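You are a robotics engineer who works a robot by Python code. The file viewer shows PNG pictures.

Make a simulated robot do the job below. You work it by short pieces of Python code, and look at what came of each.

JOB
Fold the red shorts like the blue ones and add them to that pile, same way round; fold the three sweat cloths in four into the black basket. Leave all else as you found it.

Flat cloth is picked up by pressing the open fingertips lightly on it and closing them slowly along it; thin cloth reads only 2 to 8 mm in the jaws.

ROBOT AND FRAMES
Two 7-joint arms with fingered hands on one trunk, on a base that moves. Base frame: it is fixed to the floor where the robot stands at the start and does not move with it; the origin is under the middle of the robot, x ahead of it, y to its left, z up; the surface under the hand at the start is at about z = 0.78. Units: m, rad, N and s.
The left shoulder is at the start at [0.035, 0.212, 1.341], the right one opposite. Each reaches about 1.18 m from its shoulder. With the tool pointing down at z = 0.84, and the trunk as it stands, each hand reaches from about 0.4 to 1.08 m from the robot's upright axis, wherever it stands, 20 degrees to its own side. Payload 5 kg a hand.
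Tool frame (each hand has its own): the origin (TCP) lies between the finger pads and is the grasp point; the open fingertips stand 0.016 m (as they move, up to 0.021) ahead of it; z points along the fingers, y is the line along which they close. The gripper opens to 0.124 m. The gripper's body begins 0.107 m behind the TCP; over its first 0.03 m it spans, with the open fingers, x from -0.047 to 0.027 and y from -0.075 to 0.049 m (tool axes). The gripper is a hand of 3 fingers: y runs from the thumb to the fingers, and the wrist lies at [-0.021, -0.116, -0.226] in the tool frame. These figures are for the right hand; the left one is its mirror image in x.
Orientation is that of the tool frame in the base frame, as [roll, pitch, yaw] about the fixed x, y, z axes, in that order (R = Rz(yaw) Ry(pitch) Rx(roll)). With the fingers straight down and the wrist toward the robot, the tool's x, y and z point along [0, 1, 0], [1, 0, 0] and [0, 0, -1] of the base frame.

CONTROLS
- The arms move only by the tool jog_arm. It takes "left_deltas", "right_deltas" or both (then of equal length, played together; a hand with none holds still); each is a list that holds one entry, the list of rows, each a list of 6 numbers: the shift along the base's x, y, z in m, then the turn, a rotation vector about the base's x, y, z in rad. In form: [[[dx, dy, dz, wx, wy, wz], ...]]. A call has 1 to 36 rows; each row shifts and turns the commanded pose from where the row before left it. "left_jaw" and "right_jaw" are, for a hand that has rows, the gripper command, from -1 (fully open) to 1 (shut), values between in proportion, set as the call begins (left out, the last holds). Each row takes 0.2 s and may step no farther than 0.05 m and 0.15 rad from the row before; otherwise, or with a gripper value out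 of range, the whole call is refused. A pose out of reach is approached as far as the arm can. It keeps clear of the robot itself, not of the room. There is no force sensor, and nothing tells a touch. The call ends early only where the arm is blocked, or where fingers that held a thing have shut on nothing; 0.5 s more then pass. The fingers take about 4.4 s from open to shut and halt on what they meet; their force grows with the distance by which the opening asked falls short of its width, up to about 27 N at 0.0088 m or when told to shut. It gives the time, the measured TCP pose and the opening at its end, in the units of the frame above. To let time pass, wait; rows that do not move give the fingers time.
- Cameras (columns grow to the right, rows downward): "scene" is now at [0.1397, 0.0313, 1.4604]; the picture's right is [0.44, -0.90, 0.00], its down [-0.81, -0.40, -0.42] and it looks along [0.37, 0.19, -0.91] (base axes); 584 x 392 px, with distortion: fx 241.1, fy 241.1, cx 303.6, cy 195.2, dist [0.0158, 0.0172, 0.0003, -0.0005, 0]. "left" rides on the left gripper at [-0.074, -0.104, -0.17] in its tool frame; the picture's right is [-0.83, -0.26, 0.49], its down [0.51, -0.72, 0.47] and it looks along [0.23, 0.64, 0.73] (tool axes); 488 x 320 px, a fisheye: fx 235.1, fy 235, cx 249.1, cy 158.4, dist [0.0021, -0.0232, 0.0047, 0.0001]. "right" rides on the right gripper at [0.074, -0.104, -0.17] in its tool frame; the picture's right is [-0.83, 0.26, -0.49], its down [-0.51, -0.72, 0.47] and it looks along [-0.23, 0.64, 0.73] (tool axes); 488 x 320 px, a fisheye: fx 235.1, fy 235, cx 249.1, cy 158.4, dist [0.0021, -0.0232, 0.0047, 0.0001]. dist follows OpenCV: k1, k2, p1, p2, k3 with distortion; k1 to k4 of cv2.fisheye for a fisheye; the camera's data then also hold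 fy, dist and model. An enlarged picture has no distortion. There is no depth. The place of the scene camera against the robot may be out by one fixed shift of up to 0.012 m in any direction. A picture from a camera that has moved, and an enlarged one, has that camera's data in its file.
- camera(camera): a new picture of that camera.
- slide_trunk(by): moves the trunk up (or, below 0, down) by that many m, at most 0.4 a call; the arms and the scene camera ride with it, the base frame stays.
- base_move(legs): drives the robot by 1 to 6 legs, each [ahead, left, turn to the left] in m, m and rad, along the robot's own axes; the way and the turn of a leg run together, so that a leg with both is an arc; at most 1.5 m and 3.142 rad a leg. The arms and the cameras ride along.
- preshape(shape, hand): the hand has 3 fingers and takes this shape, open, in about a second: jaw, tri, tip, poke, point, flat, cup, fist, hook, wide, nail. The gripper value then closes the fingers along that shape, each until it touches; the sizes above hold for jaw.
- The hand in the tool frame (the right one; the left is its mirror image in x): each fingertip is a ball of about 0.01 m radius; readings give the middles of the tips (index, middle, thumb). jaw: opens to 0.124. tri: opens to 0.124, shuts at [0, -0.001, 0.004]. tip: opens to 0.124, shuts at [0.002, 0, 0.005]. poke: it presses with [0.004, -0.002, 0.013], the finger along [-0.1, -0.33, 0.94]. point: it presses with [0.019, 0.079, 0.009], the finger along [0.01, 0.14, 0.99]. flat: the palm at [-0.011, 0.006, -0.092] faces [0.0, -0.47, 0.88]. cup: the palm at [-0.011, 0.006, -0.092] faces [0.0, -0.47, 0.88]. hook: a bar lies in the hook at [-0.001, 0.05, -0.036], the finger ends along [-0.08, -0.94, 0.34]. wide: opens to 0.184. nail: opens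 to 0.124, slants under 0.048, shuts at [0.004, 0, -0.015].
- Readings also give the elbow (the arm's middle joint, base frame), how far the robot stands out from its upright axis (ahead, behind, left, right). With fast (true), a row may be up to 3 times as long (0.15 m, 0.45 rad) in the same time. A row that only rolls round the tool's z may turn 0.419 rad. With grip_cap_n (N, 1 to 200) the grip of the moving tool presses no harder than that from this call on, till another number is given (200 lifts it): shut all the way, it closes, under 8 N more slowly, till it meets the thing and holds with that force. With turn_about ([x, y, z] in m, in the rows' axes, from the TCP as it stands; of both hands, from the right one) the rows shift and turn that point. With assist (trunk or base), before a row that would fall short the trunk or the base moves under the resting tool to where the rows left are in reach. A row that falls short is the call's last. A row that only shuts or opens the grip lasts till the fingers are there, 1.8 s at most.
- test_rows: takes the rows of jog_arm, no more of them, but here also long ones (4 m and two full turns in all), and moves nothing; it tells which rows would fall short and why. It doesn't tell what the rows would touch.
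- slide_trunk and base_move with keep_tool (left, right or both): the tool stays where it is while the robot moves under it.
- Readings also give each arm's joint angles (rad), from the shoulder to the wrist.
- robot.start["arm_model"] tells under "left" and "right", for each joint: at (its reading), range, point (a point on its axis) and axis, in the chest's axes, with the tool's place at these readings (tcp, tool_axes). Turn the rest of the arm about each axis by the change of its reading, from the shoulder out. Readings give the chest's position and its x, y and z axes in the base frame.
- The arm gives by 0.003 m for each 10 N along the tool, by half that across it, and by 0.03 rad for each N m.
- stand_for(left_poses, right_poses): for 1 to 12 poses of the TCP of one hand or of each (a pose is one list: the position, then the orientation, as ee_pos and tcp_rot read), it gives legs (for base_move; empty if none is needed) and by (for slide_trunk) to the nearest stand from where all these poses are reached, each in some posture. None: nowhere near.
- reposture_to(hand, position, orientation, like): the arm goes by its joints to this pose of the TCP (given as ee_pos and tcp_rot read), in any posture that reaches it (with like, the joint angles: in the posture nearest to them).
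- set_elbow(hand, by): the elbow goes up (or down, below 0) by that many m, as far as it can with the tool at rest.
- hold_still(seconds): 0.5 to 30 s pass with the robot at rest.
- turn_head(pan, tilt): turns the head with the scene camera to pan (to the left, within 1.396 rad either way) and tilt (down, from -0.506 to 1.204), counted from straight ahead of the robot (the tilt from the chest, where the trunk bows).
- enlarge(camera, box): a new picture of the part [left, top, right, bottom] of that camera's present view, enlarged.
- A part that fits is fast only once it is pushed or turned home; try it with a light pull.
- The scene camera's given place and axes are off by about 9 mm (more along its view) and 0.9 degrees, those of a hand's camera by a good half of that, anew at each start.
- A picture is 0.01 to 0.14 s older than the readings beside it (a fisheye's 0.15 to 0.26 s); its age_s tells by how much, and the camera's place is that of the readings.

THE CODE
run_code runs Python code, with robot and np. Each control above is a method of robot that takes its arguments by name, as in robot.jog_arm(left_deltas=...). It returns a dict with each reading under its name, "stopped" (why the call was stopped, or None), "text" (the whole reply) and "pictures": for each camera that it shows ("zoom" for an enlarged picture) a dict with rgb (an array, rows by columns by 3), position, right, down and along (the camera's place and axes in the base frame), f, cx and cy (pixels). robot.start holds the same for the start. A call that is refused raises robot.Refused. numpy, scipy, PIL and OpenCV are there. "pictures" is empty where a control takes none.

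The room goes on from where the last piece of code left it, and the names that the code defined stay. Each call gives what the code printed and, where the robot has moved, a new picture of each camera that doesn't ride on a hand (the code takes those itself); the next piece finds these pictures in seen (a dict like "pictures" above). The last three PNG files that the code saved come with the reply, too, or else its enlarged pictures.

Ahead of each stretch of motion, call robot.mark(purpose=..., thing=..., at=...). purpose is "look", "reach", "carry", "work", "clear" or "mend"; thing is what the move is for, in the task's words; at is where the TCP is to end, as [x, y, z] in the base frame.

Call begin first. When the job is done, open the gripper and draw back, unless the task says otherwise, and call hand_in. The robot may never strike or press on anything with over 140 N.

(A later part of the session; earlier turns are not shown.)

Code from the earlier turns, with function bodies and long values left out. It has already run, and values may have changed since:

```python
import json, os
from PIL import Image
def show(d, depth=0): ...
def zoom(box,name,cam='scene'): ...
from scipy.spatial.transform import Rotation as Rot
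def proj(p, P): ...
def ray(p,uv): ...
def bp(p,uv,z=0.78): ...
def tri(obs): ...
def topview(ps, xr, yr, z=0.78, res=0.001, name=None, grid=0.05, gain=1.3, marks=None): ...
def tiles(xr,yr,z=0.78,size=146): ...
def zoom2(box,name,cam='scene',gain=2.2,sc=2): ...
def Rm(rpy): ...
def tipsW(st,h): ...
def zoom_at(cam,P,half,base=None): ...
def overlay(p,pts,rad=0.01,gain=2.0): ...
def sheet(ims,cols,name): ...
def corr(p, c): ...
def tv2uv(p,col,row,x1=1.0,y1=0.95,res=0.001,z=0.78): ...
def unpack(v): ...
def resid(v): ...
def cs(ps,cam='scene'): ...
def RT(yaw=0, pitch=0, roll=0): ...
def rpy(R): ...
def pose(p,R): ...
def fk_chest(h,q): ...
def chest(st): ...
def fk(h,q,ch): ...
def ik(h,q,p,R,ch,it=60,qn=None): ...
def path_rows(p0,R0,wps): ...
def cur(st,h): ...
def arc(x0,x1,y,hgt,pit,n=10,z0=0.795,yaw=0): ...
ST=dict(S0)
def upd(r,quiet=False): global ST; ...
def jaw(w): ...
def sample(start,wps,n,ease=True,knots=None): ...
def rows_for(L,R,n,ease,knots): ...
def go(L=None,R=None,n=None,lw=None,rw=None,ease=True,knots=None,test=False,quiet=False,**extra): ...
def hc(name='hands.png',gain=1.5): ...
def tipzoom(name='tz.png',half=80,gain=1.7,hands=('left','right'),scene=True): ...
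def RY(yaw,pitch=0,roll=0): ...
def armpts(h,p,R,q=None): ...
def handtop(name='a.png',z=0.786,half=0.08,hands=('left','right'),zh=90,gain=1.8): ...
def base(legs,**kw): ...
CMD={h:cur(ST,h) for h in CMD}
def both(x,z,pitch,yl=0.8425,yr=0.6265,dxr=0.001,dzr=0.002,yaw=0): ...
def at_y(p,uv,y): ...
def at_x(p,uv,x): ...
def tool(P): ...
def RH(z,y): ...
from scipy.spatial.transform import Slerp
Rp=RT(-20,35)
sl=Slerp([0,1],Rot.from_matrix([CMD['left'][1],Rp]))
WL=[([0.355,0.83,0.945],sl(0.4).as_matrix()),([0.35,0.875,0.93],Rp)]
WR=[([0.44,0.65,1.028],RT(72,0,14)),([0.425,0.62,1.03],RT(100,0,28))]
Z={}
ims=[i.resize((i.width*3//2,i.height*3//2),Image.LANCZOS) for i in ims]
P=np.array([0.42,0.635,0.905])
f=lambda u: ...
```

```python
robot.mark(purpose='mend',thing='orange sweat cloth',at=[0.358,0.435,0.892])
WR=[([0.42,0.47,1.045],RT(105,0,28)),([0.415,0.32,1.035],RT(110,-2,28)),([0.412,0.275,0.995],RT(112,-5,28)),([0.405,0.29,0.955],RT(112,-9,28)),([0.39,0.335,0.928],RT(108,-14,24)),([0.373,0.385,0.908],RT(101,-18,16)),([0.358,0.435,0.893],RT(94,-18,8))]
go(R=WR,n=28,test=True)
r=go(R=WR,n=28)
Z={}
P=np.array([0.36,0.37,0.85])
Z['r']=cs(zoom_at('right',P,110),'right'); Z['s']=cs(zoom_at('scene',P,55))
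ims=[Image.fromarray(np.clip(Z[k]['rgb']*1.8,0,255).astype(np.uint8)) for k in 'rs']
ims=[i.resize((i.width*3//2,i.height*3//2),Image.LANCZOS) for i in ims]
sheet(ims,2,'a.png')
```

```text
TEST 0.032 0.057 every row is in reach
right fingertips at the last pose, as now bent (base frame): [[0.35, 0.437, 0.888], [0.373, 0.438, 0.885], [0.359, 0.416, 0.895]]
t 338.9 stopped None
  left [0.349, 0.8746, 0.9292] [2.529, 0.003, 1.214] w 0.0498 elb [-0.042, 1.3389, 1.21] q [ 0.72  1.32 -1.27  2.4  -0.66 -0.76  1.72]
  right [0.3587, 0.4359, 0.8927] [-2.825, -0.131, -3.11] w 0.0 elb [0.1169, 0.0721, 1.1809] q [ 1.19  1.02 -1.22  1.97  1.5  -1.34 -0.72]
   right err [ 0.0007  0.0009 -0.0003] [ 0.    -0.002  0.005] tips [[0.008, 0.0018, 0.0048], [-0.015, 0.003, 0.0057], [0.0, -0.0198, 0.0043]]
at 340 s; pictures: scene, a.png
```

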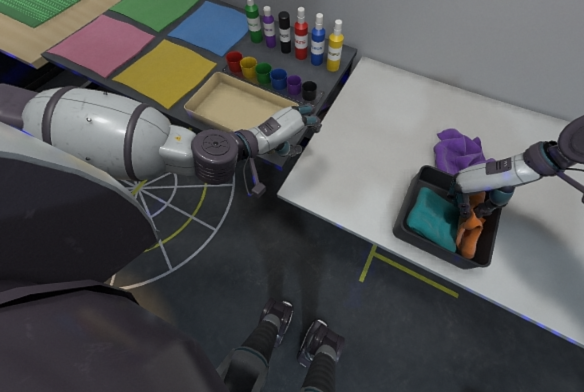

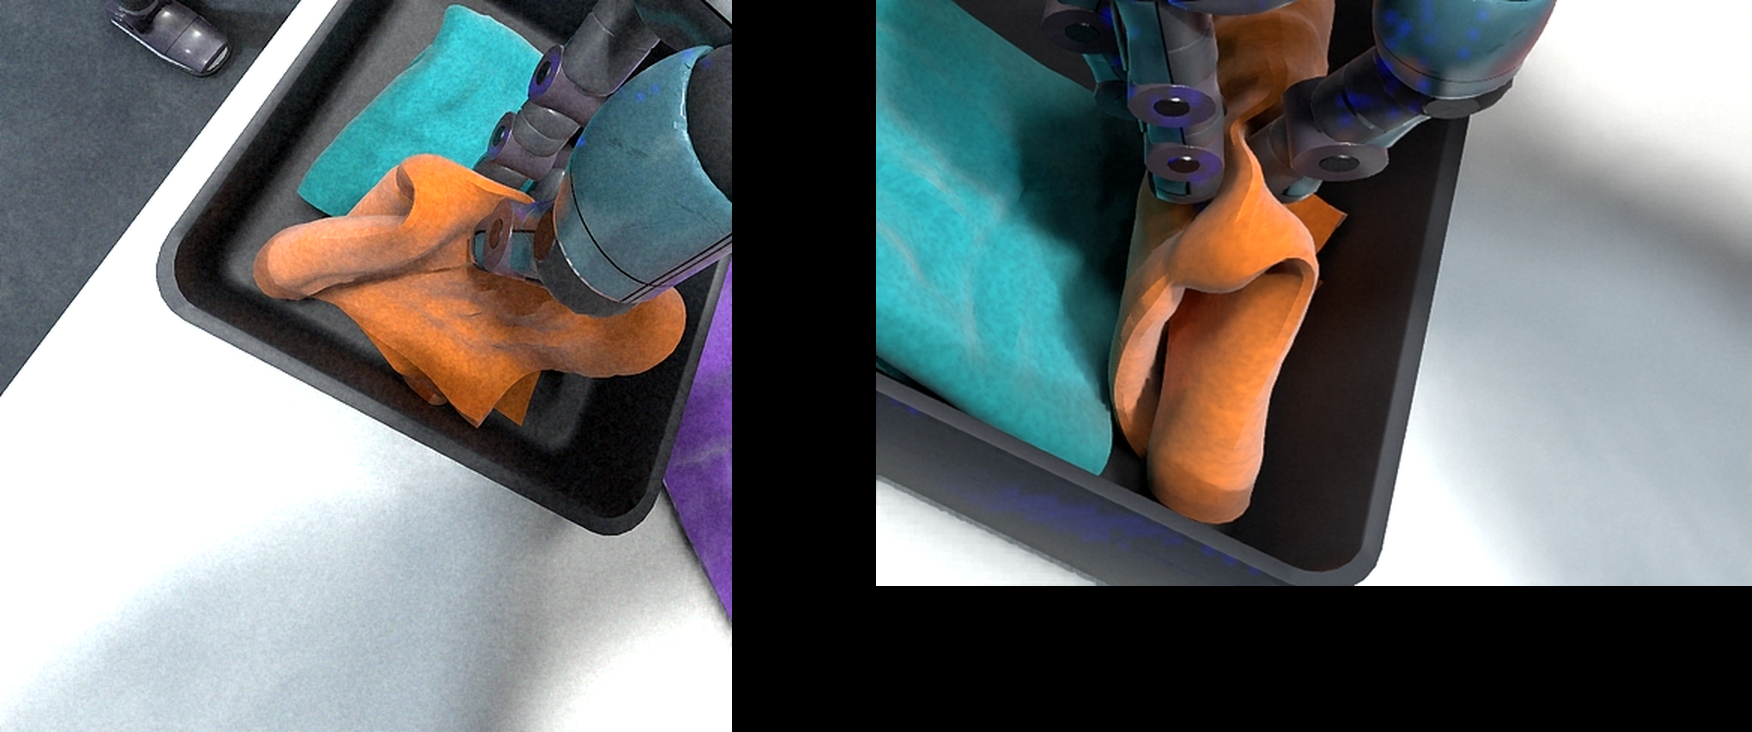

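```python
robot.mark(purpose='carry',thing='orange sweat cloth',at=[0.347,0.501,0.836])
r=go(R=[([0.353,0.47,0.879],RT(91,-14,3)),([0.348,0.495,0.855],RT(89,-8,0)),([0.347,0.501,0.836],RT(88,-3,0))],n=10)
Z={}
P=np.array([0.36,0.42,0.81])
Z['r']=cs(zoom_at('right',P,115),'right'); Z['s']=cs(zoom_at('scene',P,55))
ims=[Image.fromarray(np.clip(Z[k]['rgb']*1.9,0,255).astype(np.uint8)) for k in 'rs']
ims=[i.resize((i.width*3//2,i.height*3//2),Image.LANCZOS) for i in ims]
sheet(ims,2,'a.png')
topview(Z['r'],(0.24,0.50),(0.31,0.57),z=0.80,res=0.0004,name='b.png',gain=2.2,grid=0.02)
```

```text
t 342.1 stopped None
  left [0.3489, 0.8744, 0.9293] [2.529, 0.001, 1.215] w 0.0498 elb [-0.042, 1.3401, 1.21] q [ 0.72  1.32 -1.27  2.4  -0.66 -0.76  1.72]
  right [0.3483, 0.5017, 0.8363] [-3.091, 0.004, 3.107] w 0.0 elb [0.0822, 0.066, 1.15] q [ 1.02  1.04 -1.2   2.01  1.46 -0.95 -0.76]
   right err [0.0013 0.0007 0.0003] [ 0.002 -0.004  0.   ] tips [[0.0077, 0.0026, 0.0052], [-0.0144, 0.004, 0.0062], [-0.0015, -0.0205, 0.004]]
at 342 s; pictures: scene, a.png, b.png
```

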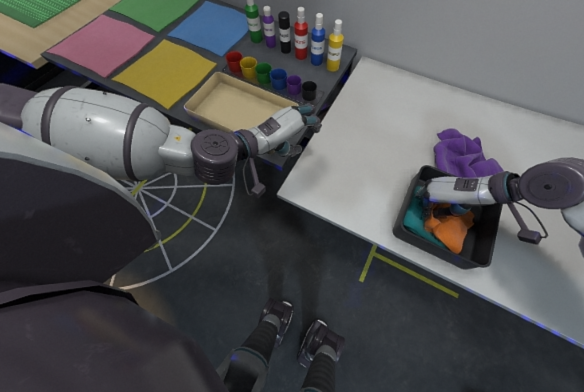

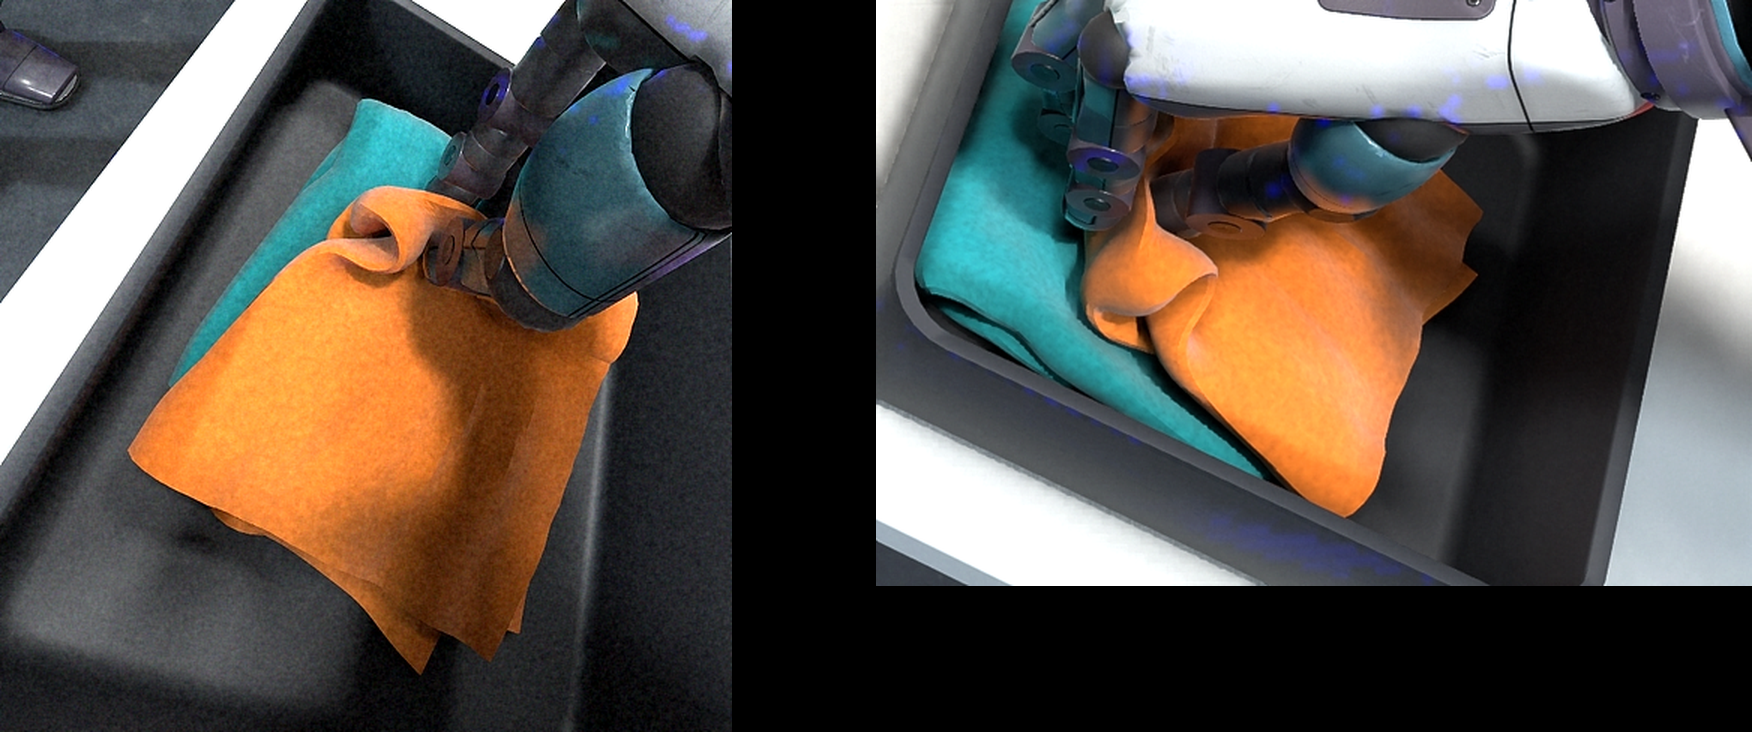

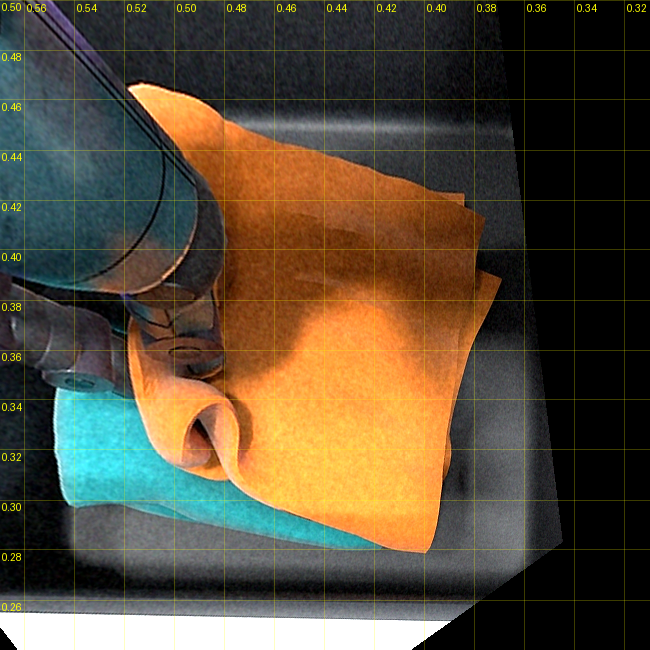

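```python
print('top crease end',tri([(Z['r'],f((128,455))),(Z['s'],f((469,517)))]))
print('top corner',tri([(Z['r'],f((490,661))),(Z['s'],f((606,213)))]))
print('low corner',tri([(Z['r'],f((420,674))),(Z['s'],f((602,274)))]))
print('loop',tri([(Z['r'],f((385,272))),(Z['s'],f((341,272)))]))
P=np.array([0.32,0.40,0.81])
Z['r2']=cs(zoom_at('right',P,42),'right'); Z['s2']=cs(zoom_at('scene',P+[0,0.03,0],49))
ims=[Image.fromarray(np.clip(255*(Z[k]['rgb']/255*2.0)**0.7,0,255).astype(np.uint8)) for k in ('r2','s2')]
ims=[i.resize((i.width*3//2,i.height*3//2),Image.LANCZOS) for i in ims]
sheet(ims,2,'a.png')
p=cs(zoom_at('left',np.array([0.35,0.42,0.84]),35),'left'); Image.fromarray(np.clip(p['rgb']*2.2,0,255).astype(np.uint8)).resize((800,800)).save('b.png')
```

```text
top crease end (array([0.2777, 0.3992, 0.822 ]), [array([-3.8,  1.8]), array([-1.3, -2.6])])
top corner (array([0.3996, 0.3794, 0.822 ]), [array([3.1, 1.8]), array([-1.8,  2.3])])
low corner (array([0.3814, 0.3724, 0.815 ]), [array([2.8, 0.7]), array([-0.9,  2.2])])
loop (array([0.3242, 0.4635, 0.8448]), [array([6.3, 0.1]), array([-0.8,  6.1])])
at 342 s; pictures: a.png, b.png
```

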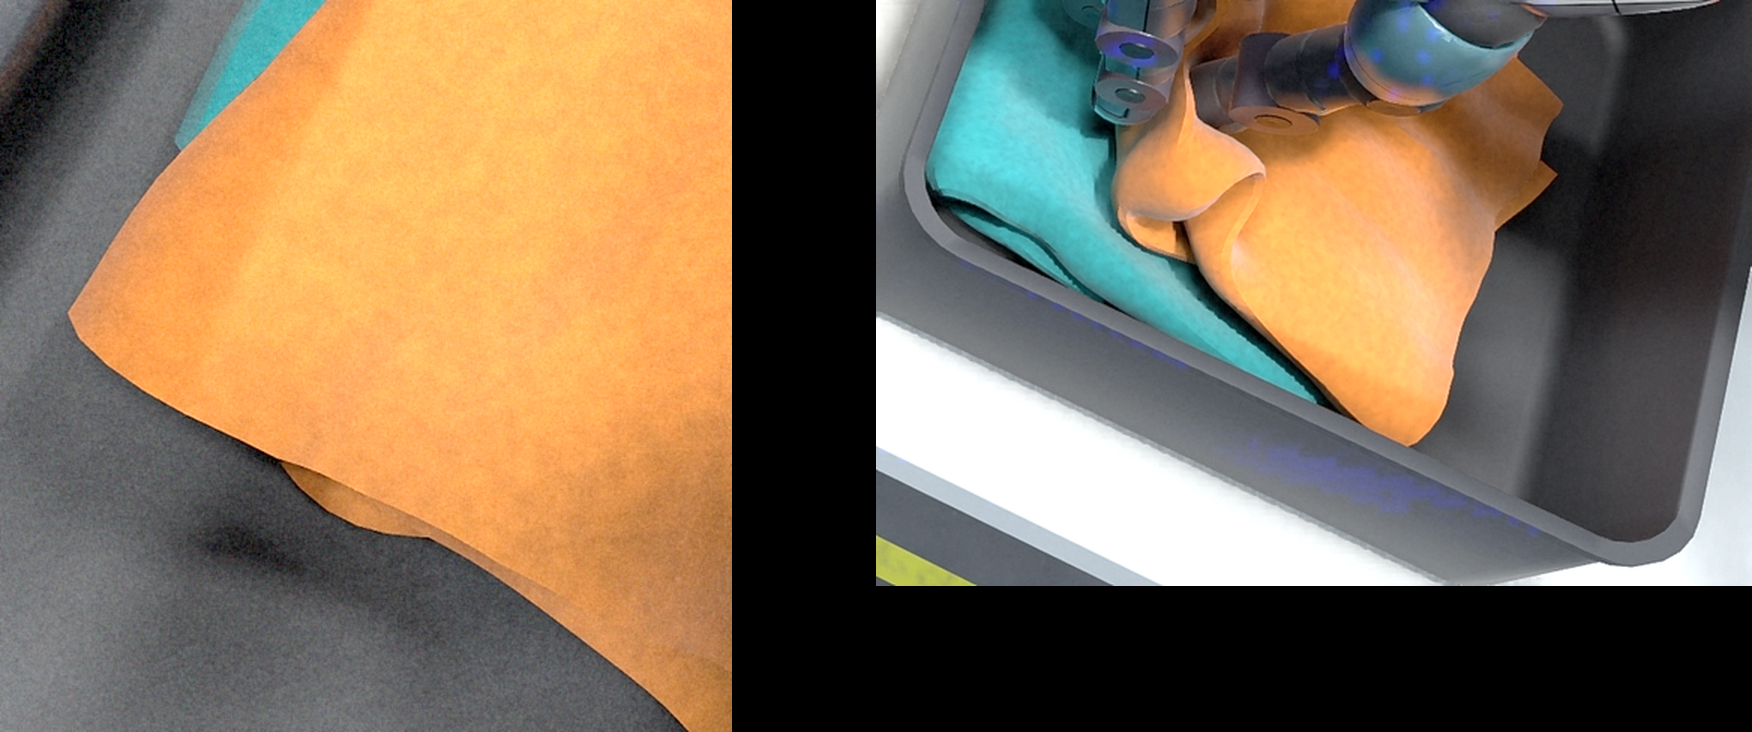

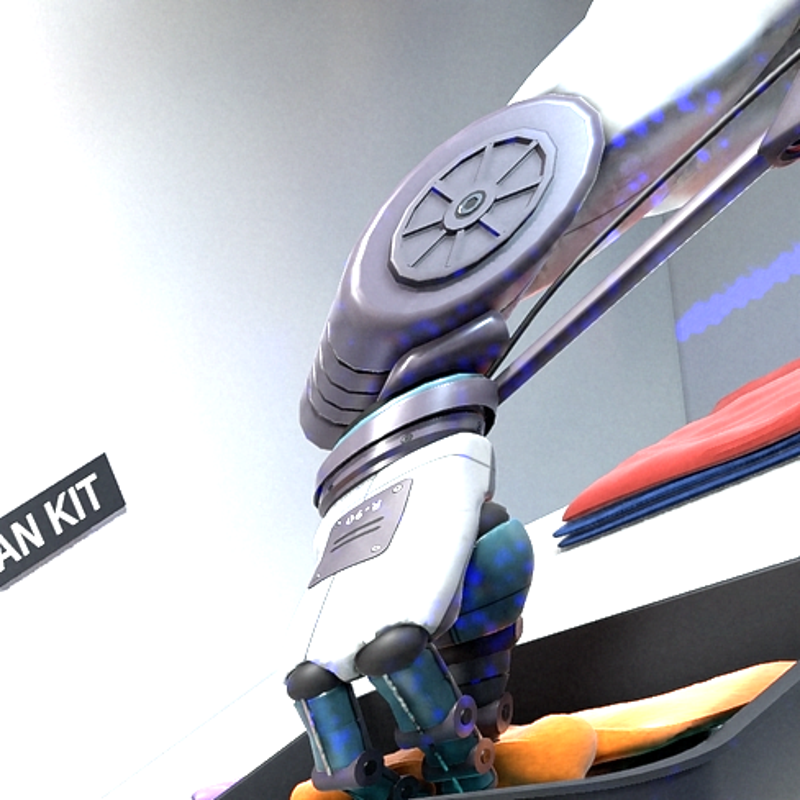

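```python
robot.mark(purpose='clear',thing='orange sweat cloth',at=[0.35,0.48,0.895])
r=go(R=[([0.347,0.501,0.836],RT(88,0,0))],n=4,rw=0.024,quiet=True)
r=go(R=[([0.348,0.502,0.862],RT(89,0)),([0.352,0.485,0.895],RT(90,0))],n=6)
Z={}
P=np.array([0.36,0.44,0.81])
Z['r']=cs(zoom_at('right',P,100),'right'); Z['s']=cs(zoom_at('scene',P,55))
ims=[Image.fromarray(np.clip(Z[k]['rgb']*1.9,0,255).astype(np.uint8)) for k in 'rs']
ims=[i.resize((i.width*3//2,i.height*3//2),Image.LANCZOS) for i in ims]
sheet(ims,2,'a.png')
topview(Z['r'],(0.24,0.50),(0.31,0.57),z=0.82,res=0.0004,name='b.png',gain=2.2,grid=0.02)
p=cs(zoom_at('left',np.array([0.35,0.45,0.83]),30),'left'); Image.fromarray(np.clip(p['rgb']*2.0,0,255).astype(np.uint8)).resize((800,800)).save('c.png')
```

```text
t 345.3 stopped None
  left [0.3489, 0.8744, 0.929] [2.529, 0.003, 1.214] w 0.0498 elb [-0.042, 1.3401, 1.21] q [ 0.72  1.32 -1.27  2.4  -0.66 -0.76  1.72]
  right [0.3527, 0.4855, 0.8946] [3.138, 0.003, 3.14] w 0.0222 elb [0.0713, 0.0499, 1.1759] q [ 1.05  1.1  -1.13  2.04  1.61 -1.   -0.84]
   right err [ 0.0007  0.0005 -0.0004] [ 0.004 -0.003 -0.002] tips [[0.0088, 0.0218, 0.0044], [-0.0162, 0.0211, 0.0053], [-0.0007, -0.0218, 0.0039]]
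at 345 s; pictures: scene, a.png, b.png, c.png
```

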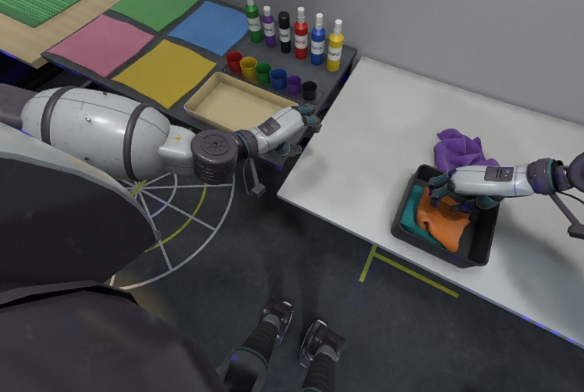

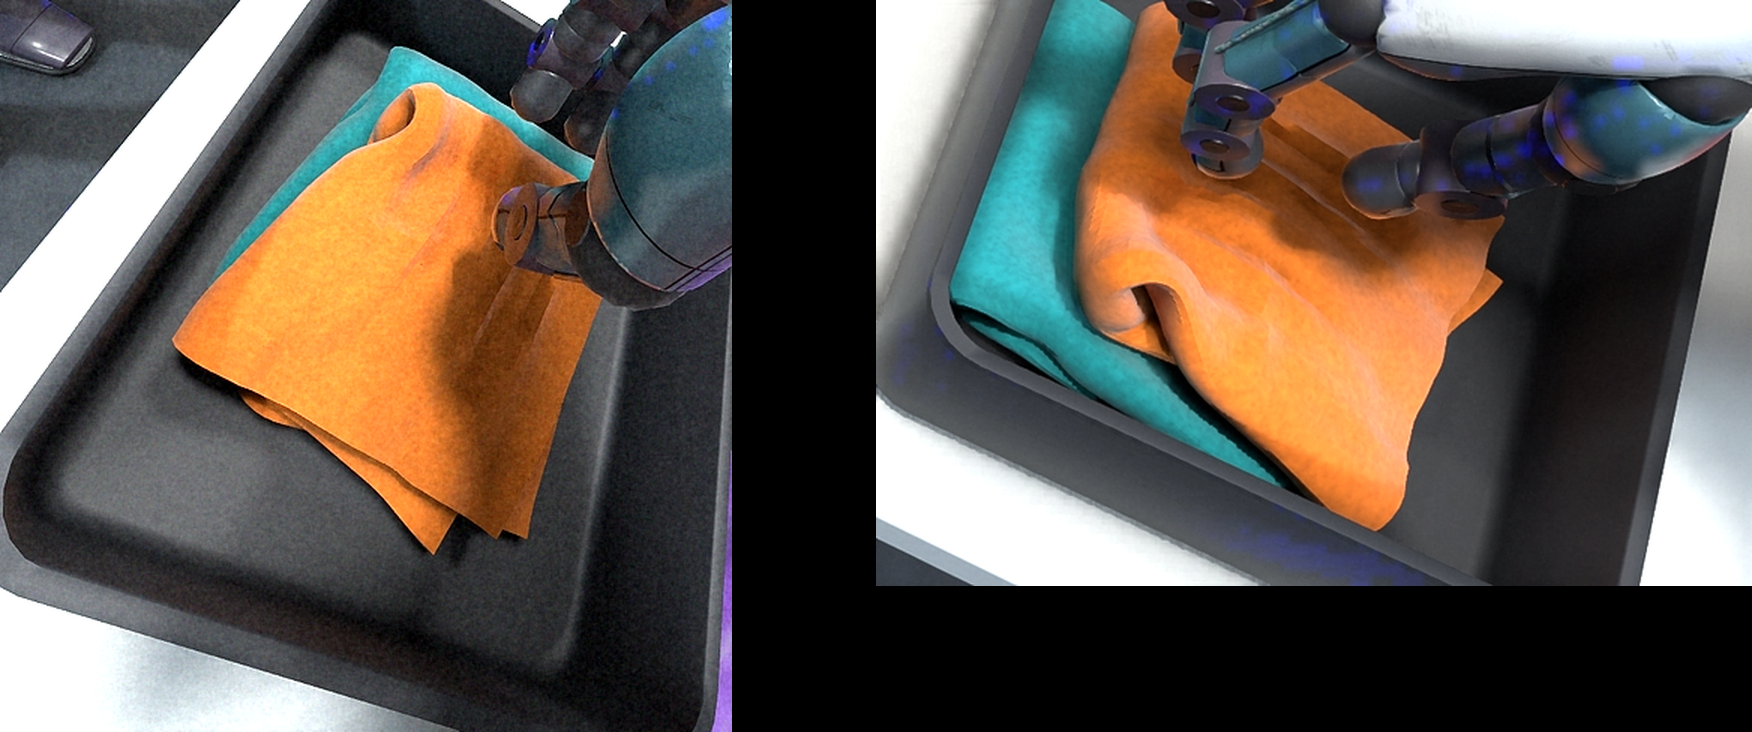

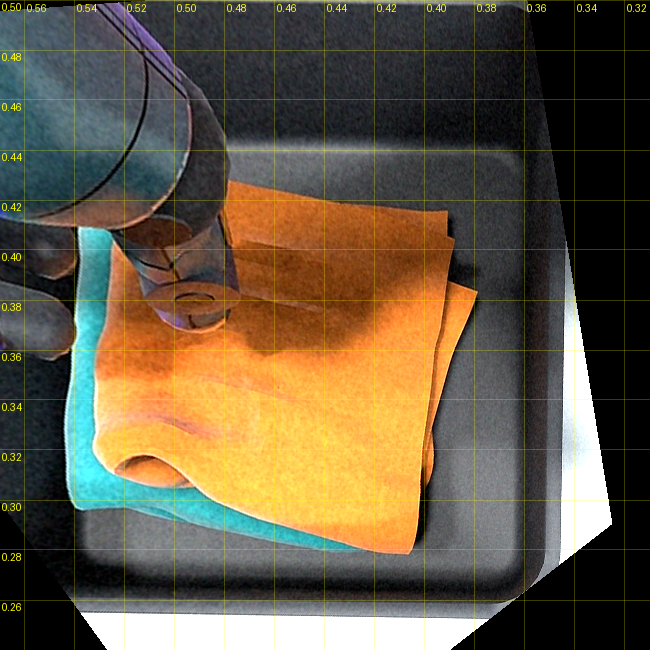

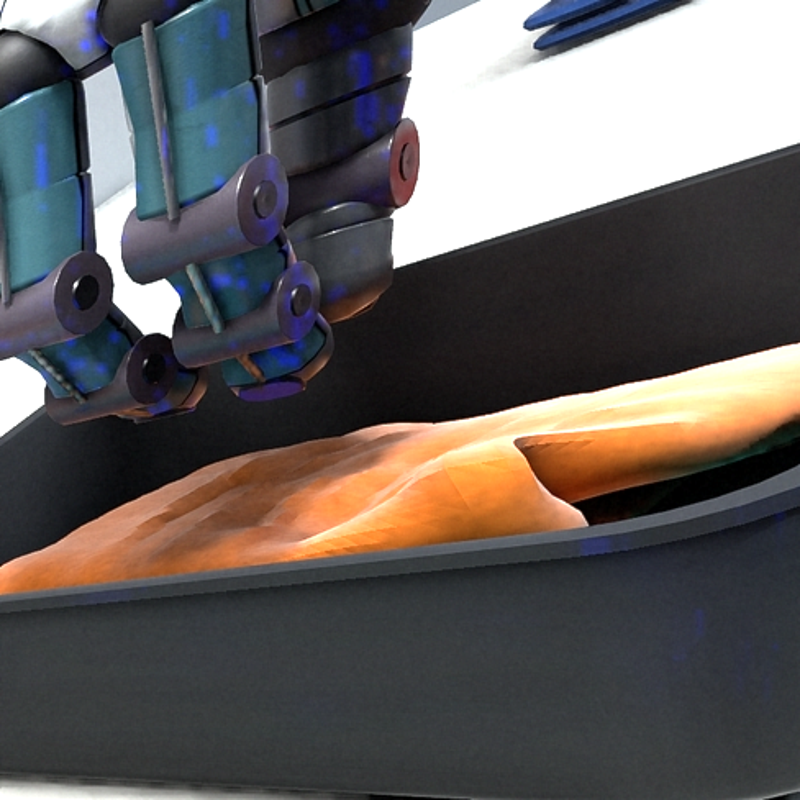

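```python
robot.mark(purpose='work',thing='orange sweat cloth',at=[0.325,0.463,0.826])
r=go(R=[([0.333,0.468,0.88],RT(90,0)),([0.325,0.463,0.855],RT(90,1)),([0.325,0.463,0.827],RT(90,2))],n=10,rw=0.065)
Z={}
P=np.array([0.36,0.43,0.81])
Z['r']=cs(zoom_at('right',P,115),'right'); Z['s']=cs(zoom_at('scene',P,55))
ims=[Image.fromarray(np.clip(Z[k]['rgb']*1.9,0,255).astype(np.uint8)) for k in 'rs']
ims=[i.resize((i.width*3//2,i.height*3//2),Image.LANCZOS) for i in ims]
sheet(ims,2,'a.png')
topview(Z['r'],(0.24,0.50),(0.31,0.57),z=0.805,res=0.0004,name='b.png',gain=2.2,grid=0.02)
```

```text
t 347.6 stopped None
  left [0.3488, 0.8746, 0.9291] [2.529, 0.003, 1.214] w 0.0498 elb [-0.042, 1.3401, 1.21] q [ 0.72  1.32 -1.27  2.4  -0.66 -0.76  1.72]
  right [0.3256, 0.4644, 0.8283] [3.103, -0.002, -3.138] w 0.0648 elb [0.043, 0.041, 1.168] q [ 0.94  1.13 -1.16  2.    1.65 -0.88 -1.  ]
   right err [0.0006 0.0014 0.0013] [0.004 0.002 0.004] tips [[0.0087, 0.0433, 0.0043], [-0.0163, 0.0422, 0.0055], [-0.0011, -0.0432, 0.004]]
at 348 s; pictures: scene, a.png, b.png
```

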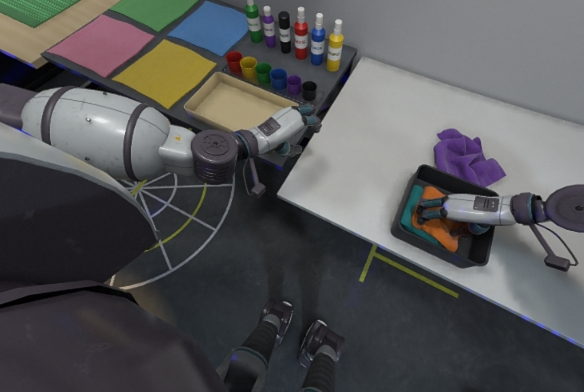

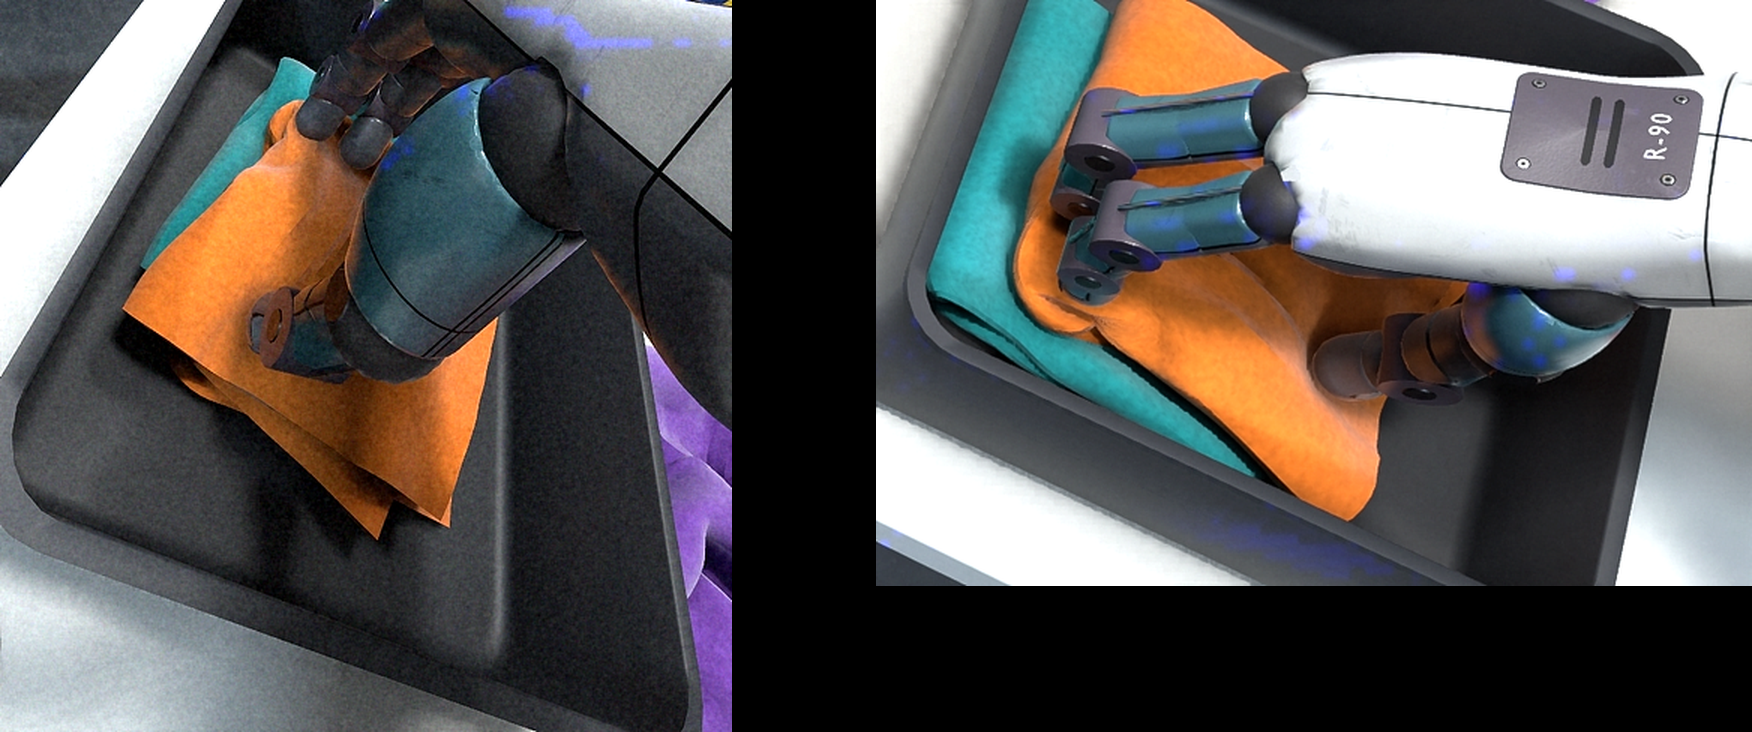

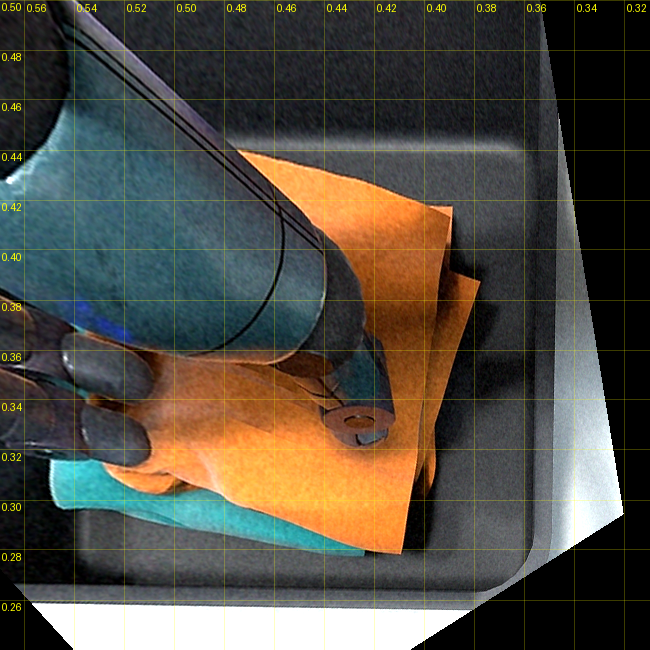

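```python
Zp={}
Zp['s']=cs(zoom_at('scene',np.array([0.61,0.42,0.79]),49))
im=Image.fromarray(np.clip(255*(Zp['s']['rgb']/255*1.6)**0.9,0,255).astype(np.uint8)); im.resize((1460,978),Image.LANCZOS).save('a.png')
topview(Zp['s'],(0.46,0.76),(0.27,0.57),z=0.785,res=0.0003,name='b.png',gain=1.6,grid=0.02)
Zp['l']=cs(zoom_at('left',np.array([0.61,0.42,0.79]),35),'left'); Image.fromarray(np.clip(Zp['l']['rgb']*1.7,0,255).astype(np.uint8)).resize((976,976),Image.LANCZOS).save('c.png')
```

```text
at 351 s; pictures: a.png, b.png, c.png
```

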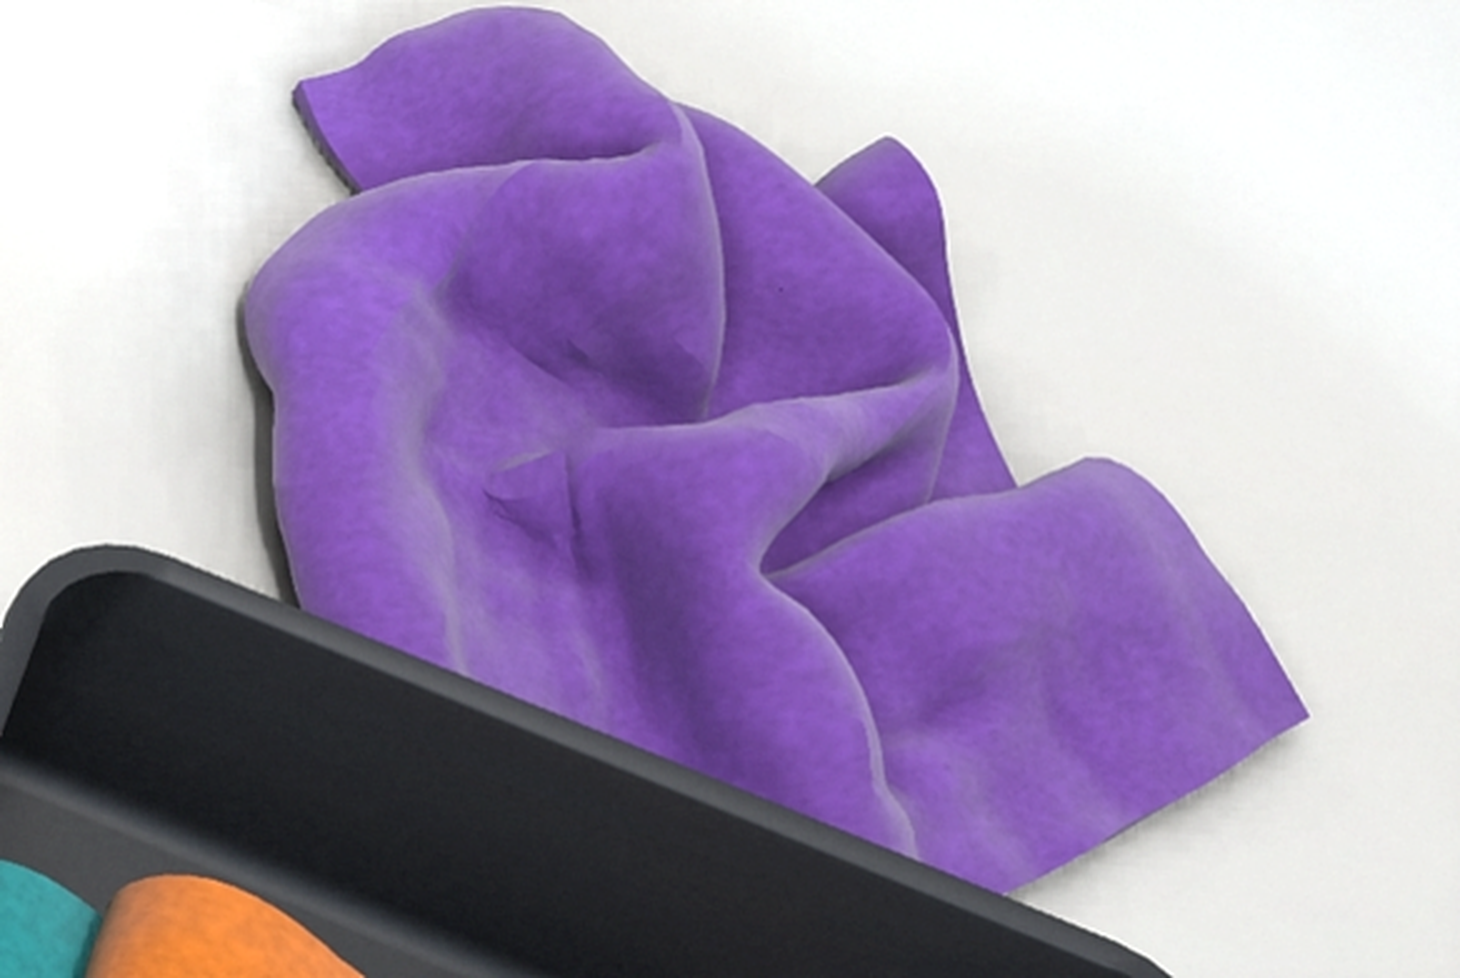

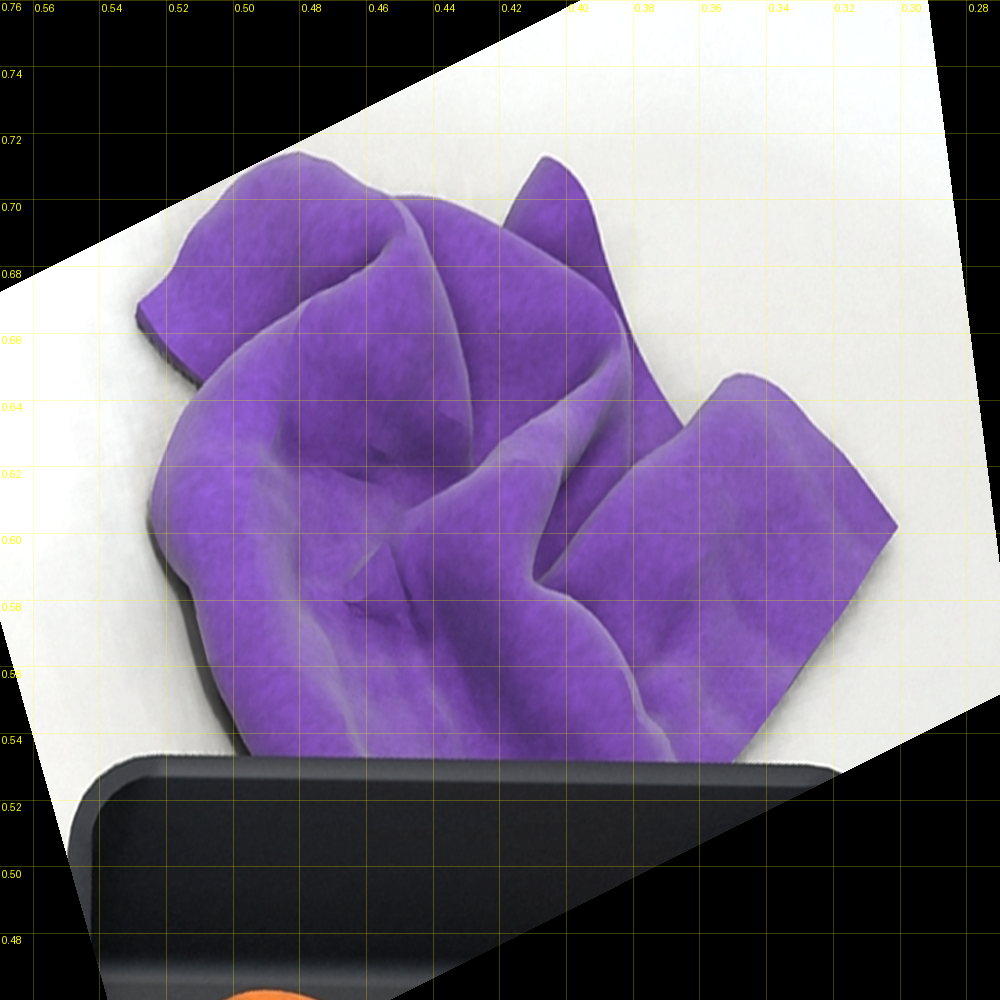

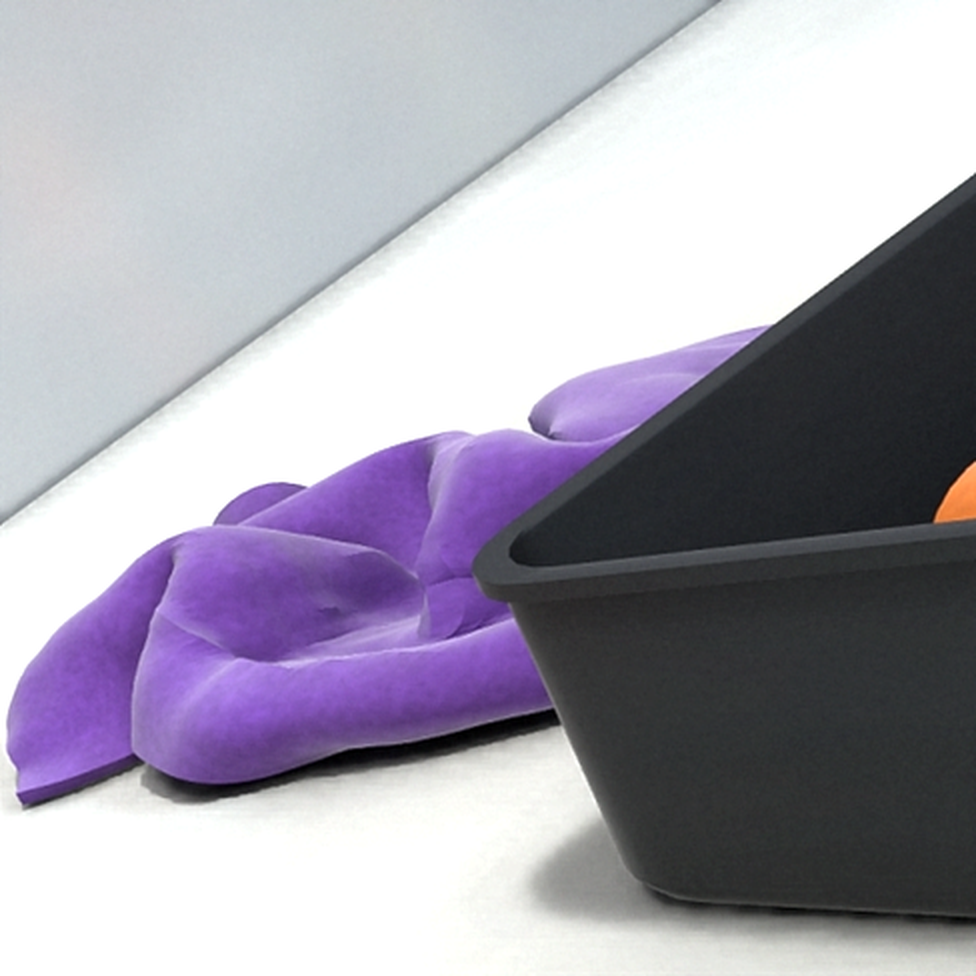

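```python
robot.mark(purpose='reach',thing='purple sweat cloth',at=[0.60,0.31,0.90])
WR=[([0.327,0.462,0.875],RT(88,1)),([0.38,0.43,0.93],RT(70,0)),([0.51,0.35,0.935],RT(25,-3)),([0.59,0.31,0.905],RT(0,-5))]
WL=[([0.37,0.86,0.935],RT(-19,32)),([0.44,0.79,0.945],RT(-14,22)),([0.56,0.67,0.94],RT(-6,6)),([0.64,0.60,0.915],RT(0,-3))]
r=go(L=WL,R=WR,n=20,lw=0.042,rw=0.042)
P=np.array([0.60,0.42,0.79])
Zp['r']=cs(zoom_at('right',P,125),'right'); Zp['l']=cs(zoom_at('left',P,105),'left')
ims=[Image.fromarray(np.clip(Zp[k]['rgb']*1.9,0,255).astype(np.uint8)).resize((976,976),Image.LANCZOS) for k in 'lr']
ims[0].save('a.png'); ims[1].save('b.png')
topview(Zp['r'],(0.44,0.76),(0.27,0.57),z=0.785,res=0.0004,name='c.png',gain=1.9,grid=0.02)
topview(Zp['l'],(0.44,0.76),(0.27,0.57),z=0.785,res=0.0004,name='d.png',gain=1.7,grid=0.02)
sheet([Image.open(n).copy() for n in('d.png','c.png')],2,'c.png'); os.remove('d.png')
```

```text
t 355.9 stopped None
  left [0.6391, 0.5994, 0.9149] [-3.086, -0.002, 1.566] w 0.0417 elb [0.2981, 0.9941, 1.124] q [ 1.33  0.3  -1.26  1.48  0.56 -1.38  1.1 ]
  right [0.5912, 0.3106, 0.9044] [-3.058, -0.005, 1.574] w 0.0423 elb [0.1101, 0.071, 1.173] q [ 1.13  1.02 -1.03  1.69  0.87 -1.06  0.68]
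   left err [-0.0009 -0.0006 -0.0001] [ 0.002  0.003 -0.005] tips [[-0.0082, 0.0315, 0.0044], [0.0161, 0.031, 0.0051], [-0.0002, -0.0325, 0.0035]]
   right err [ 0.0012  0.0006 -0.0006] [ 0.005 -0.004  0.003] tips [[0.0096, 0.0296, 0.0048], [-0.0161, 0.031, 0.0047], [-0.0008, -0.0314, 0.0032]]
at 356 s; pictures: scene, a.png, b.png, c.png
```

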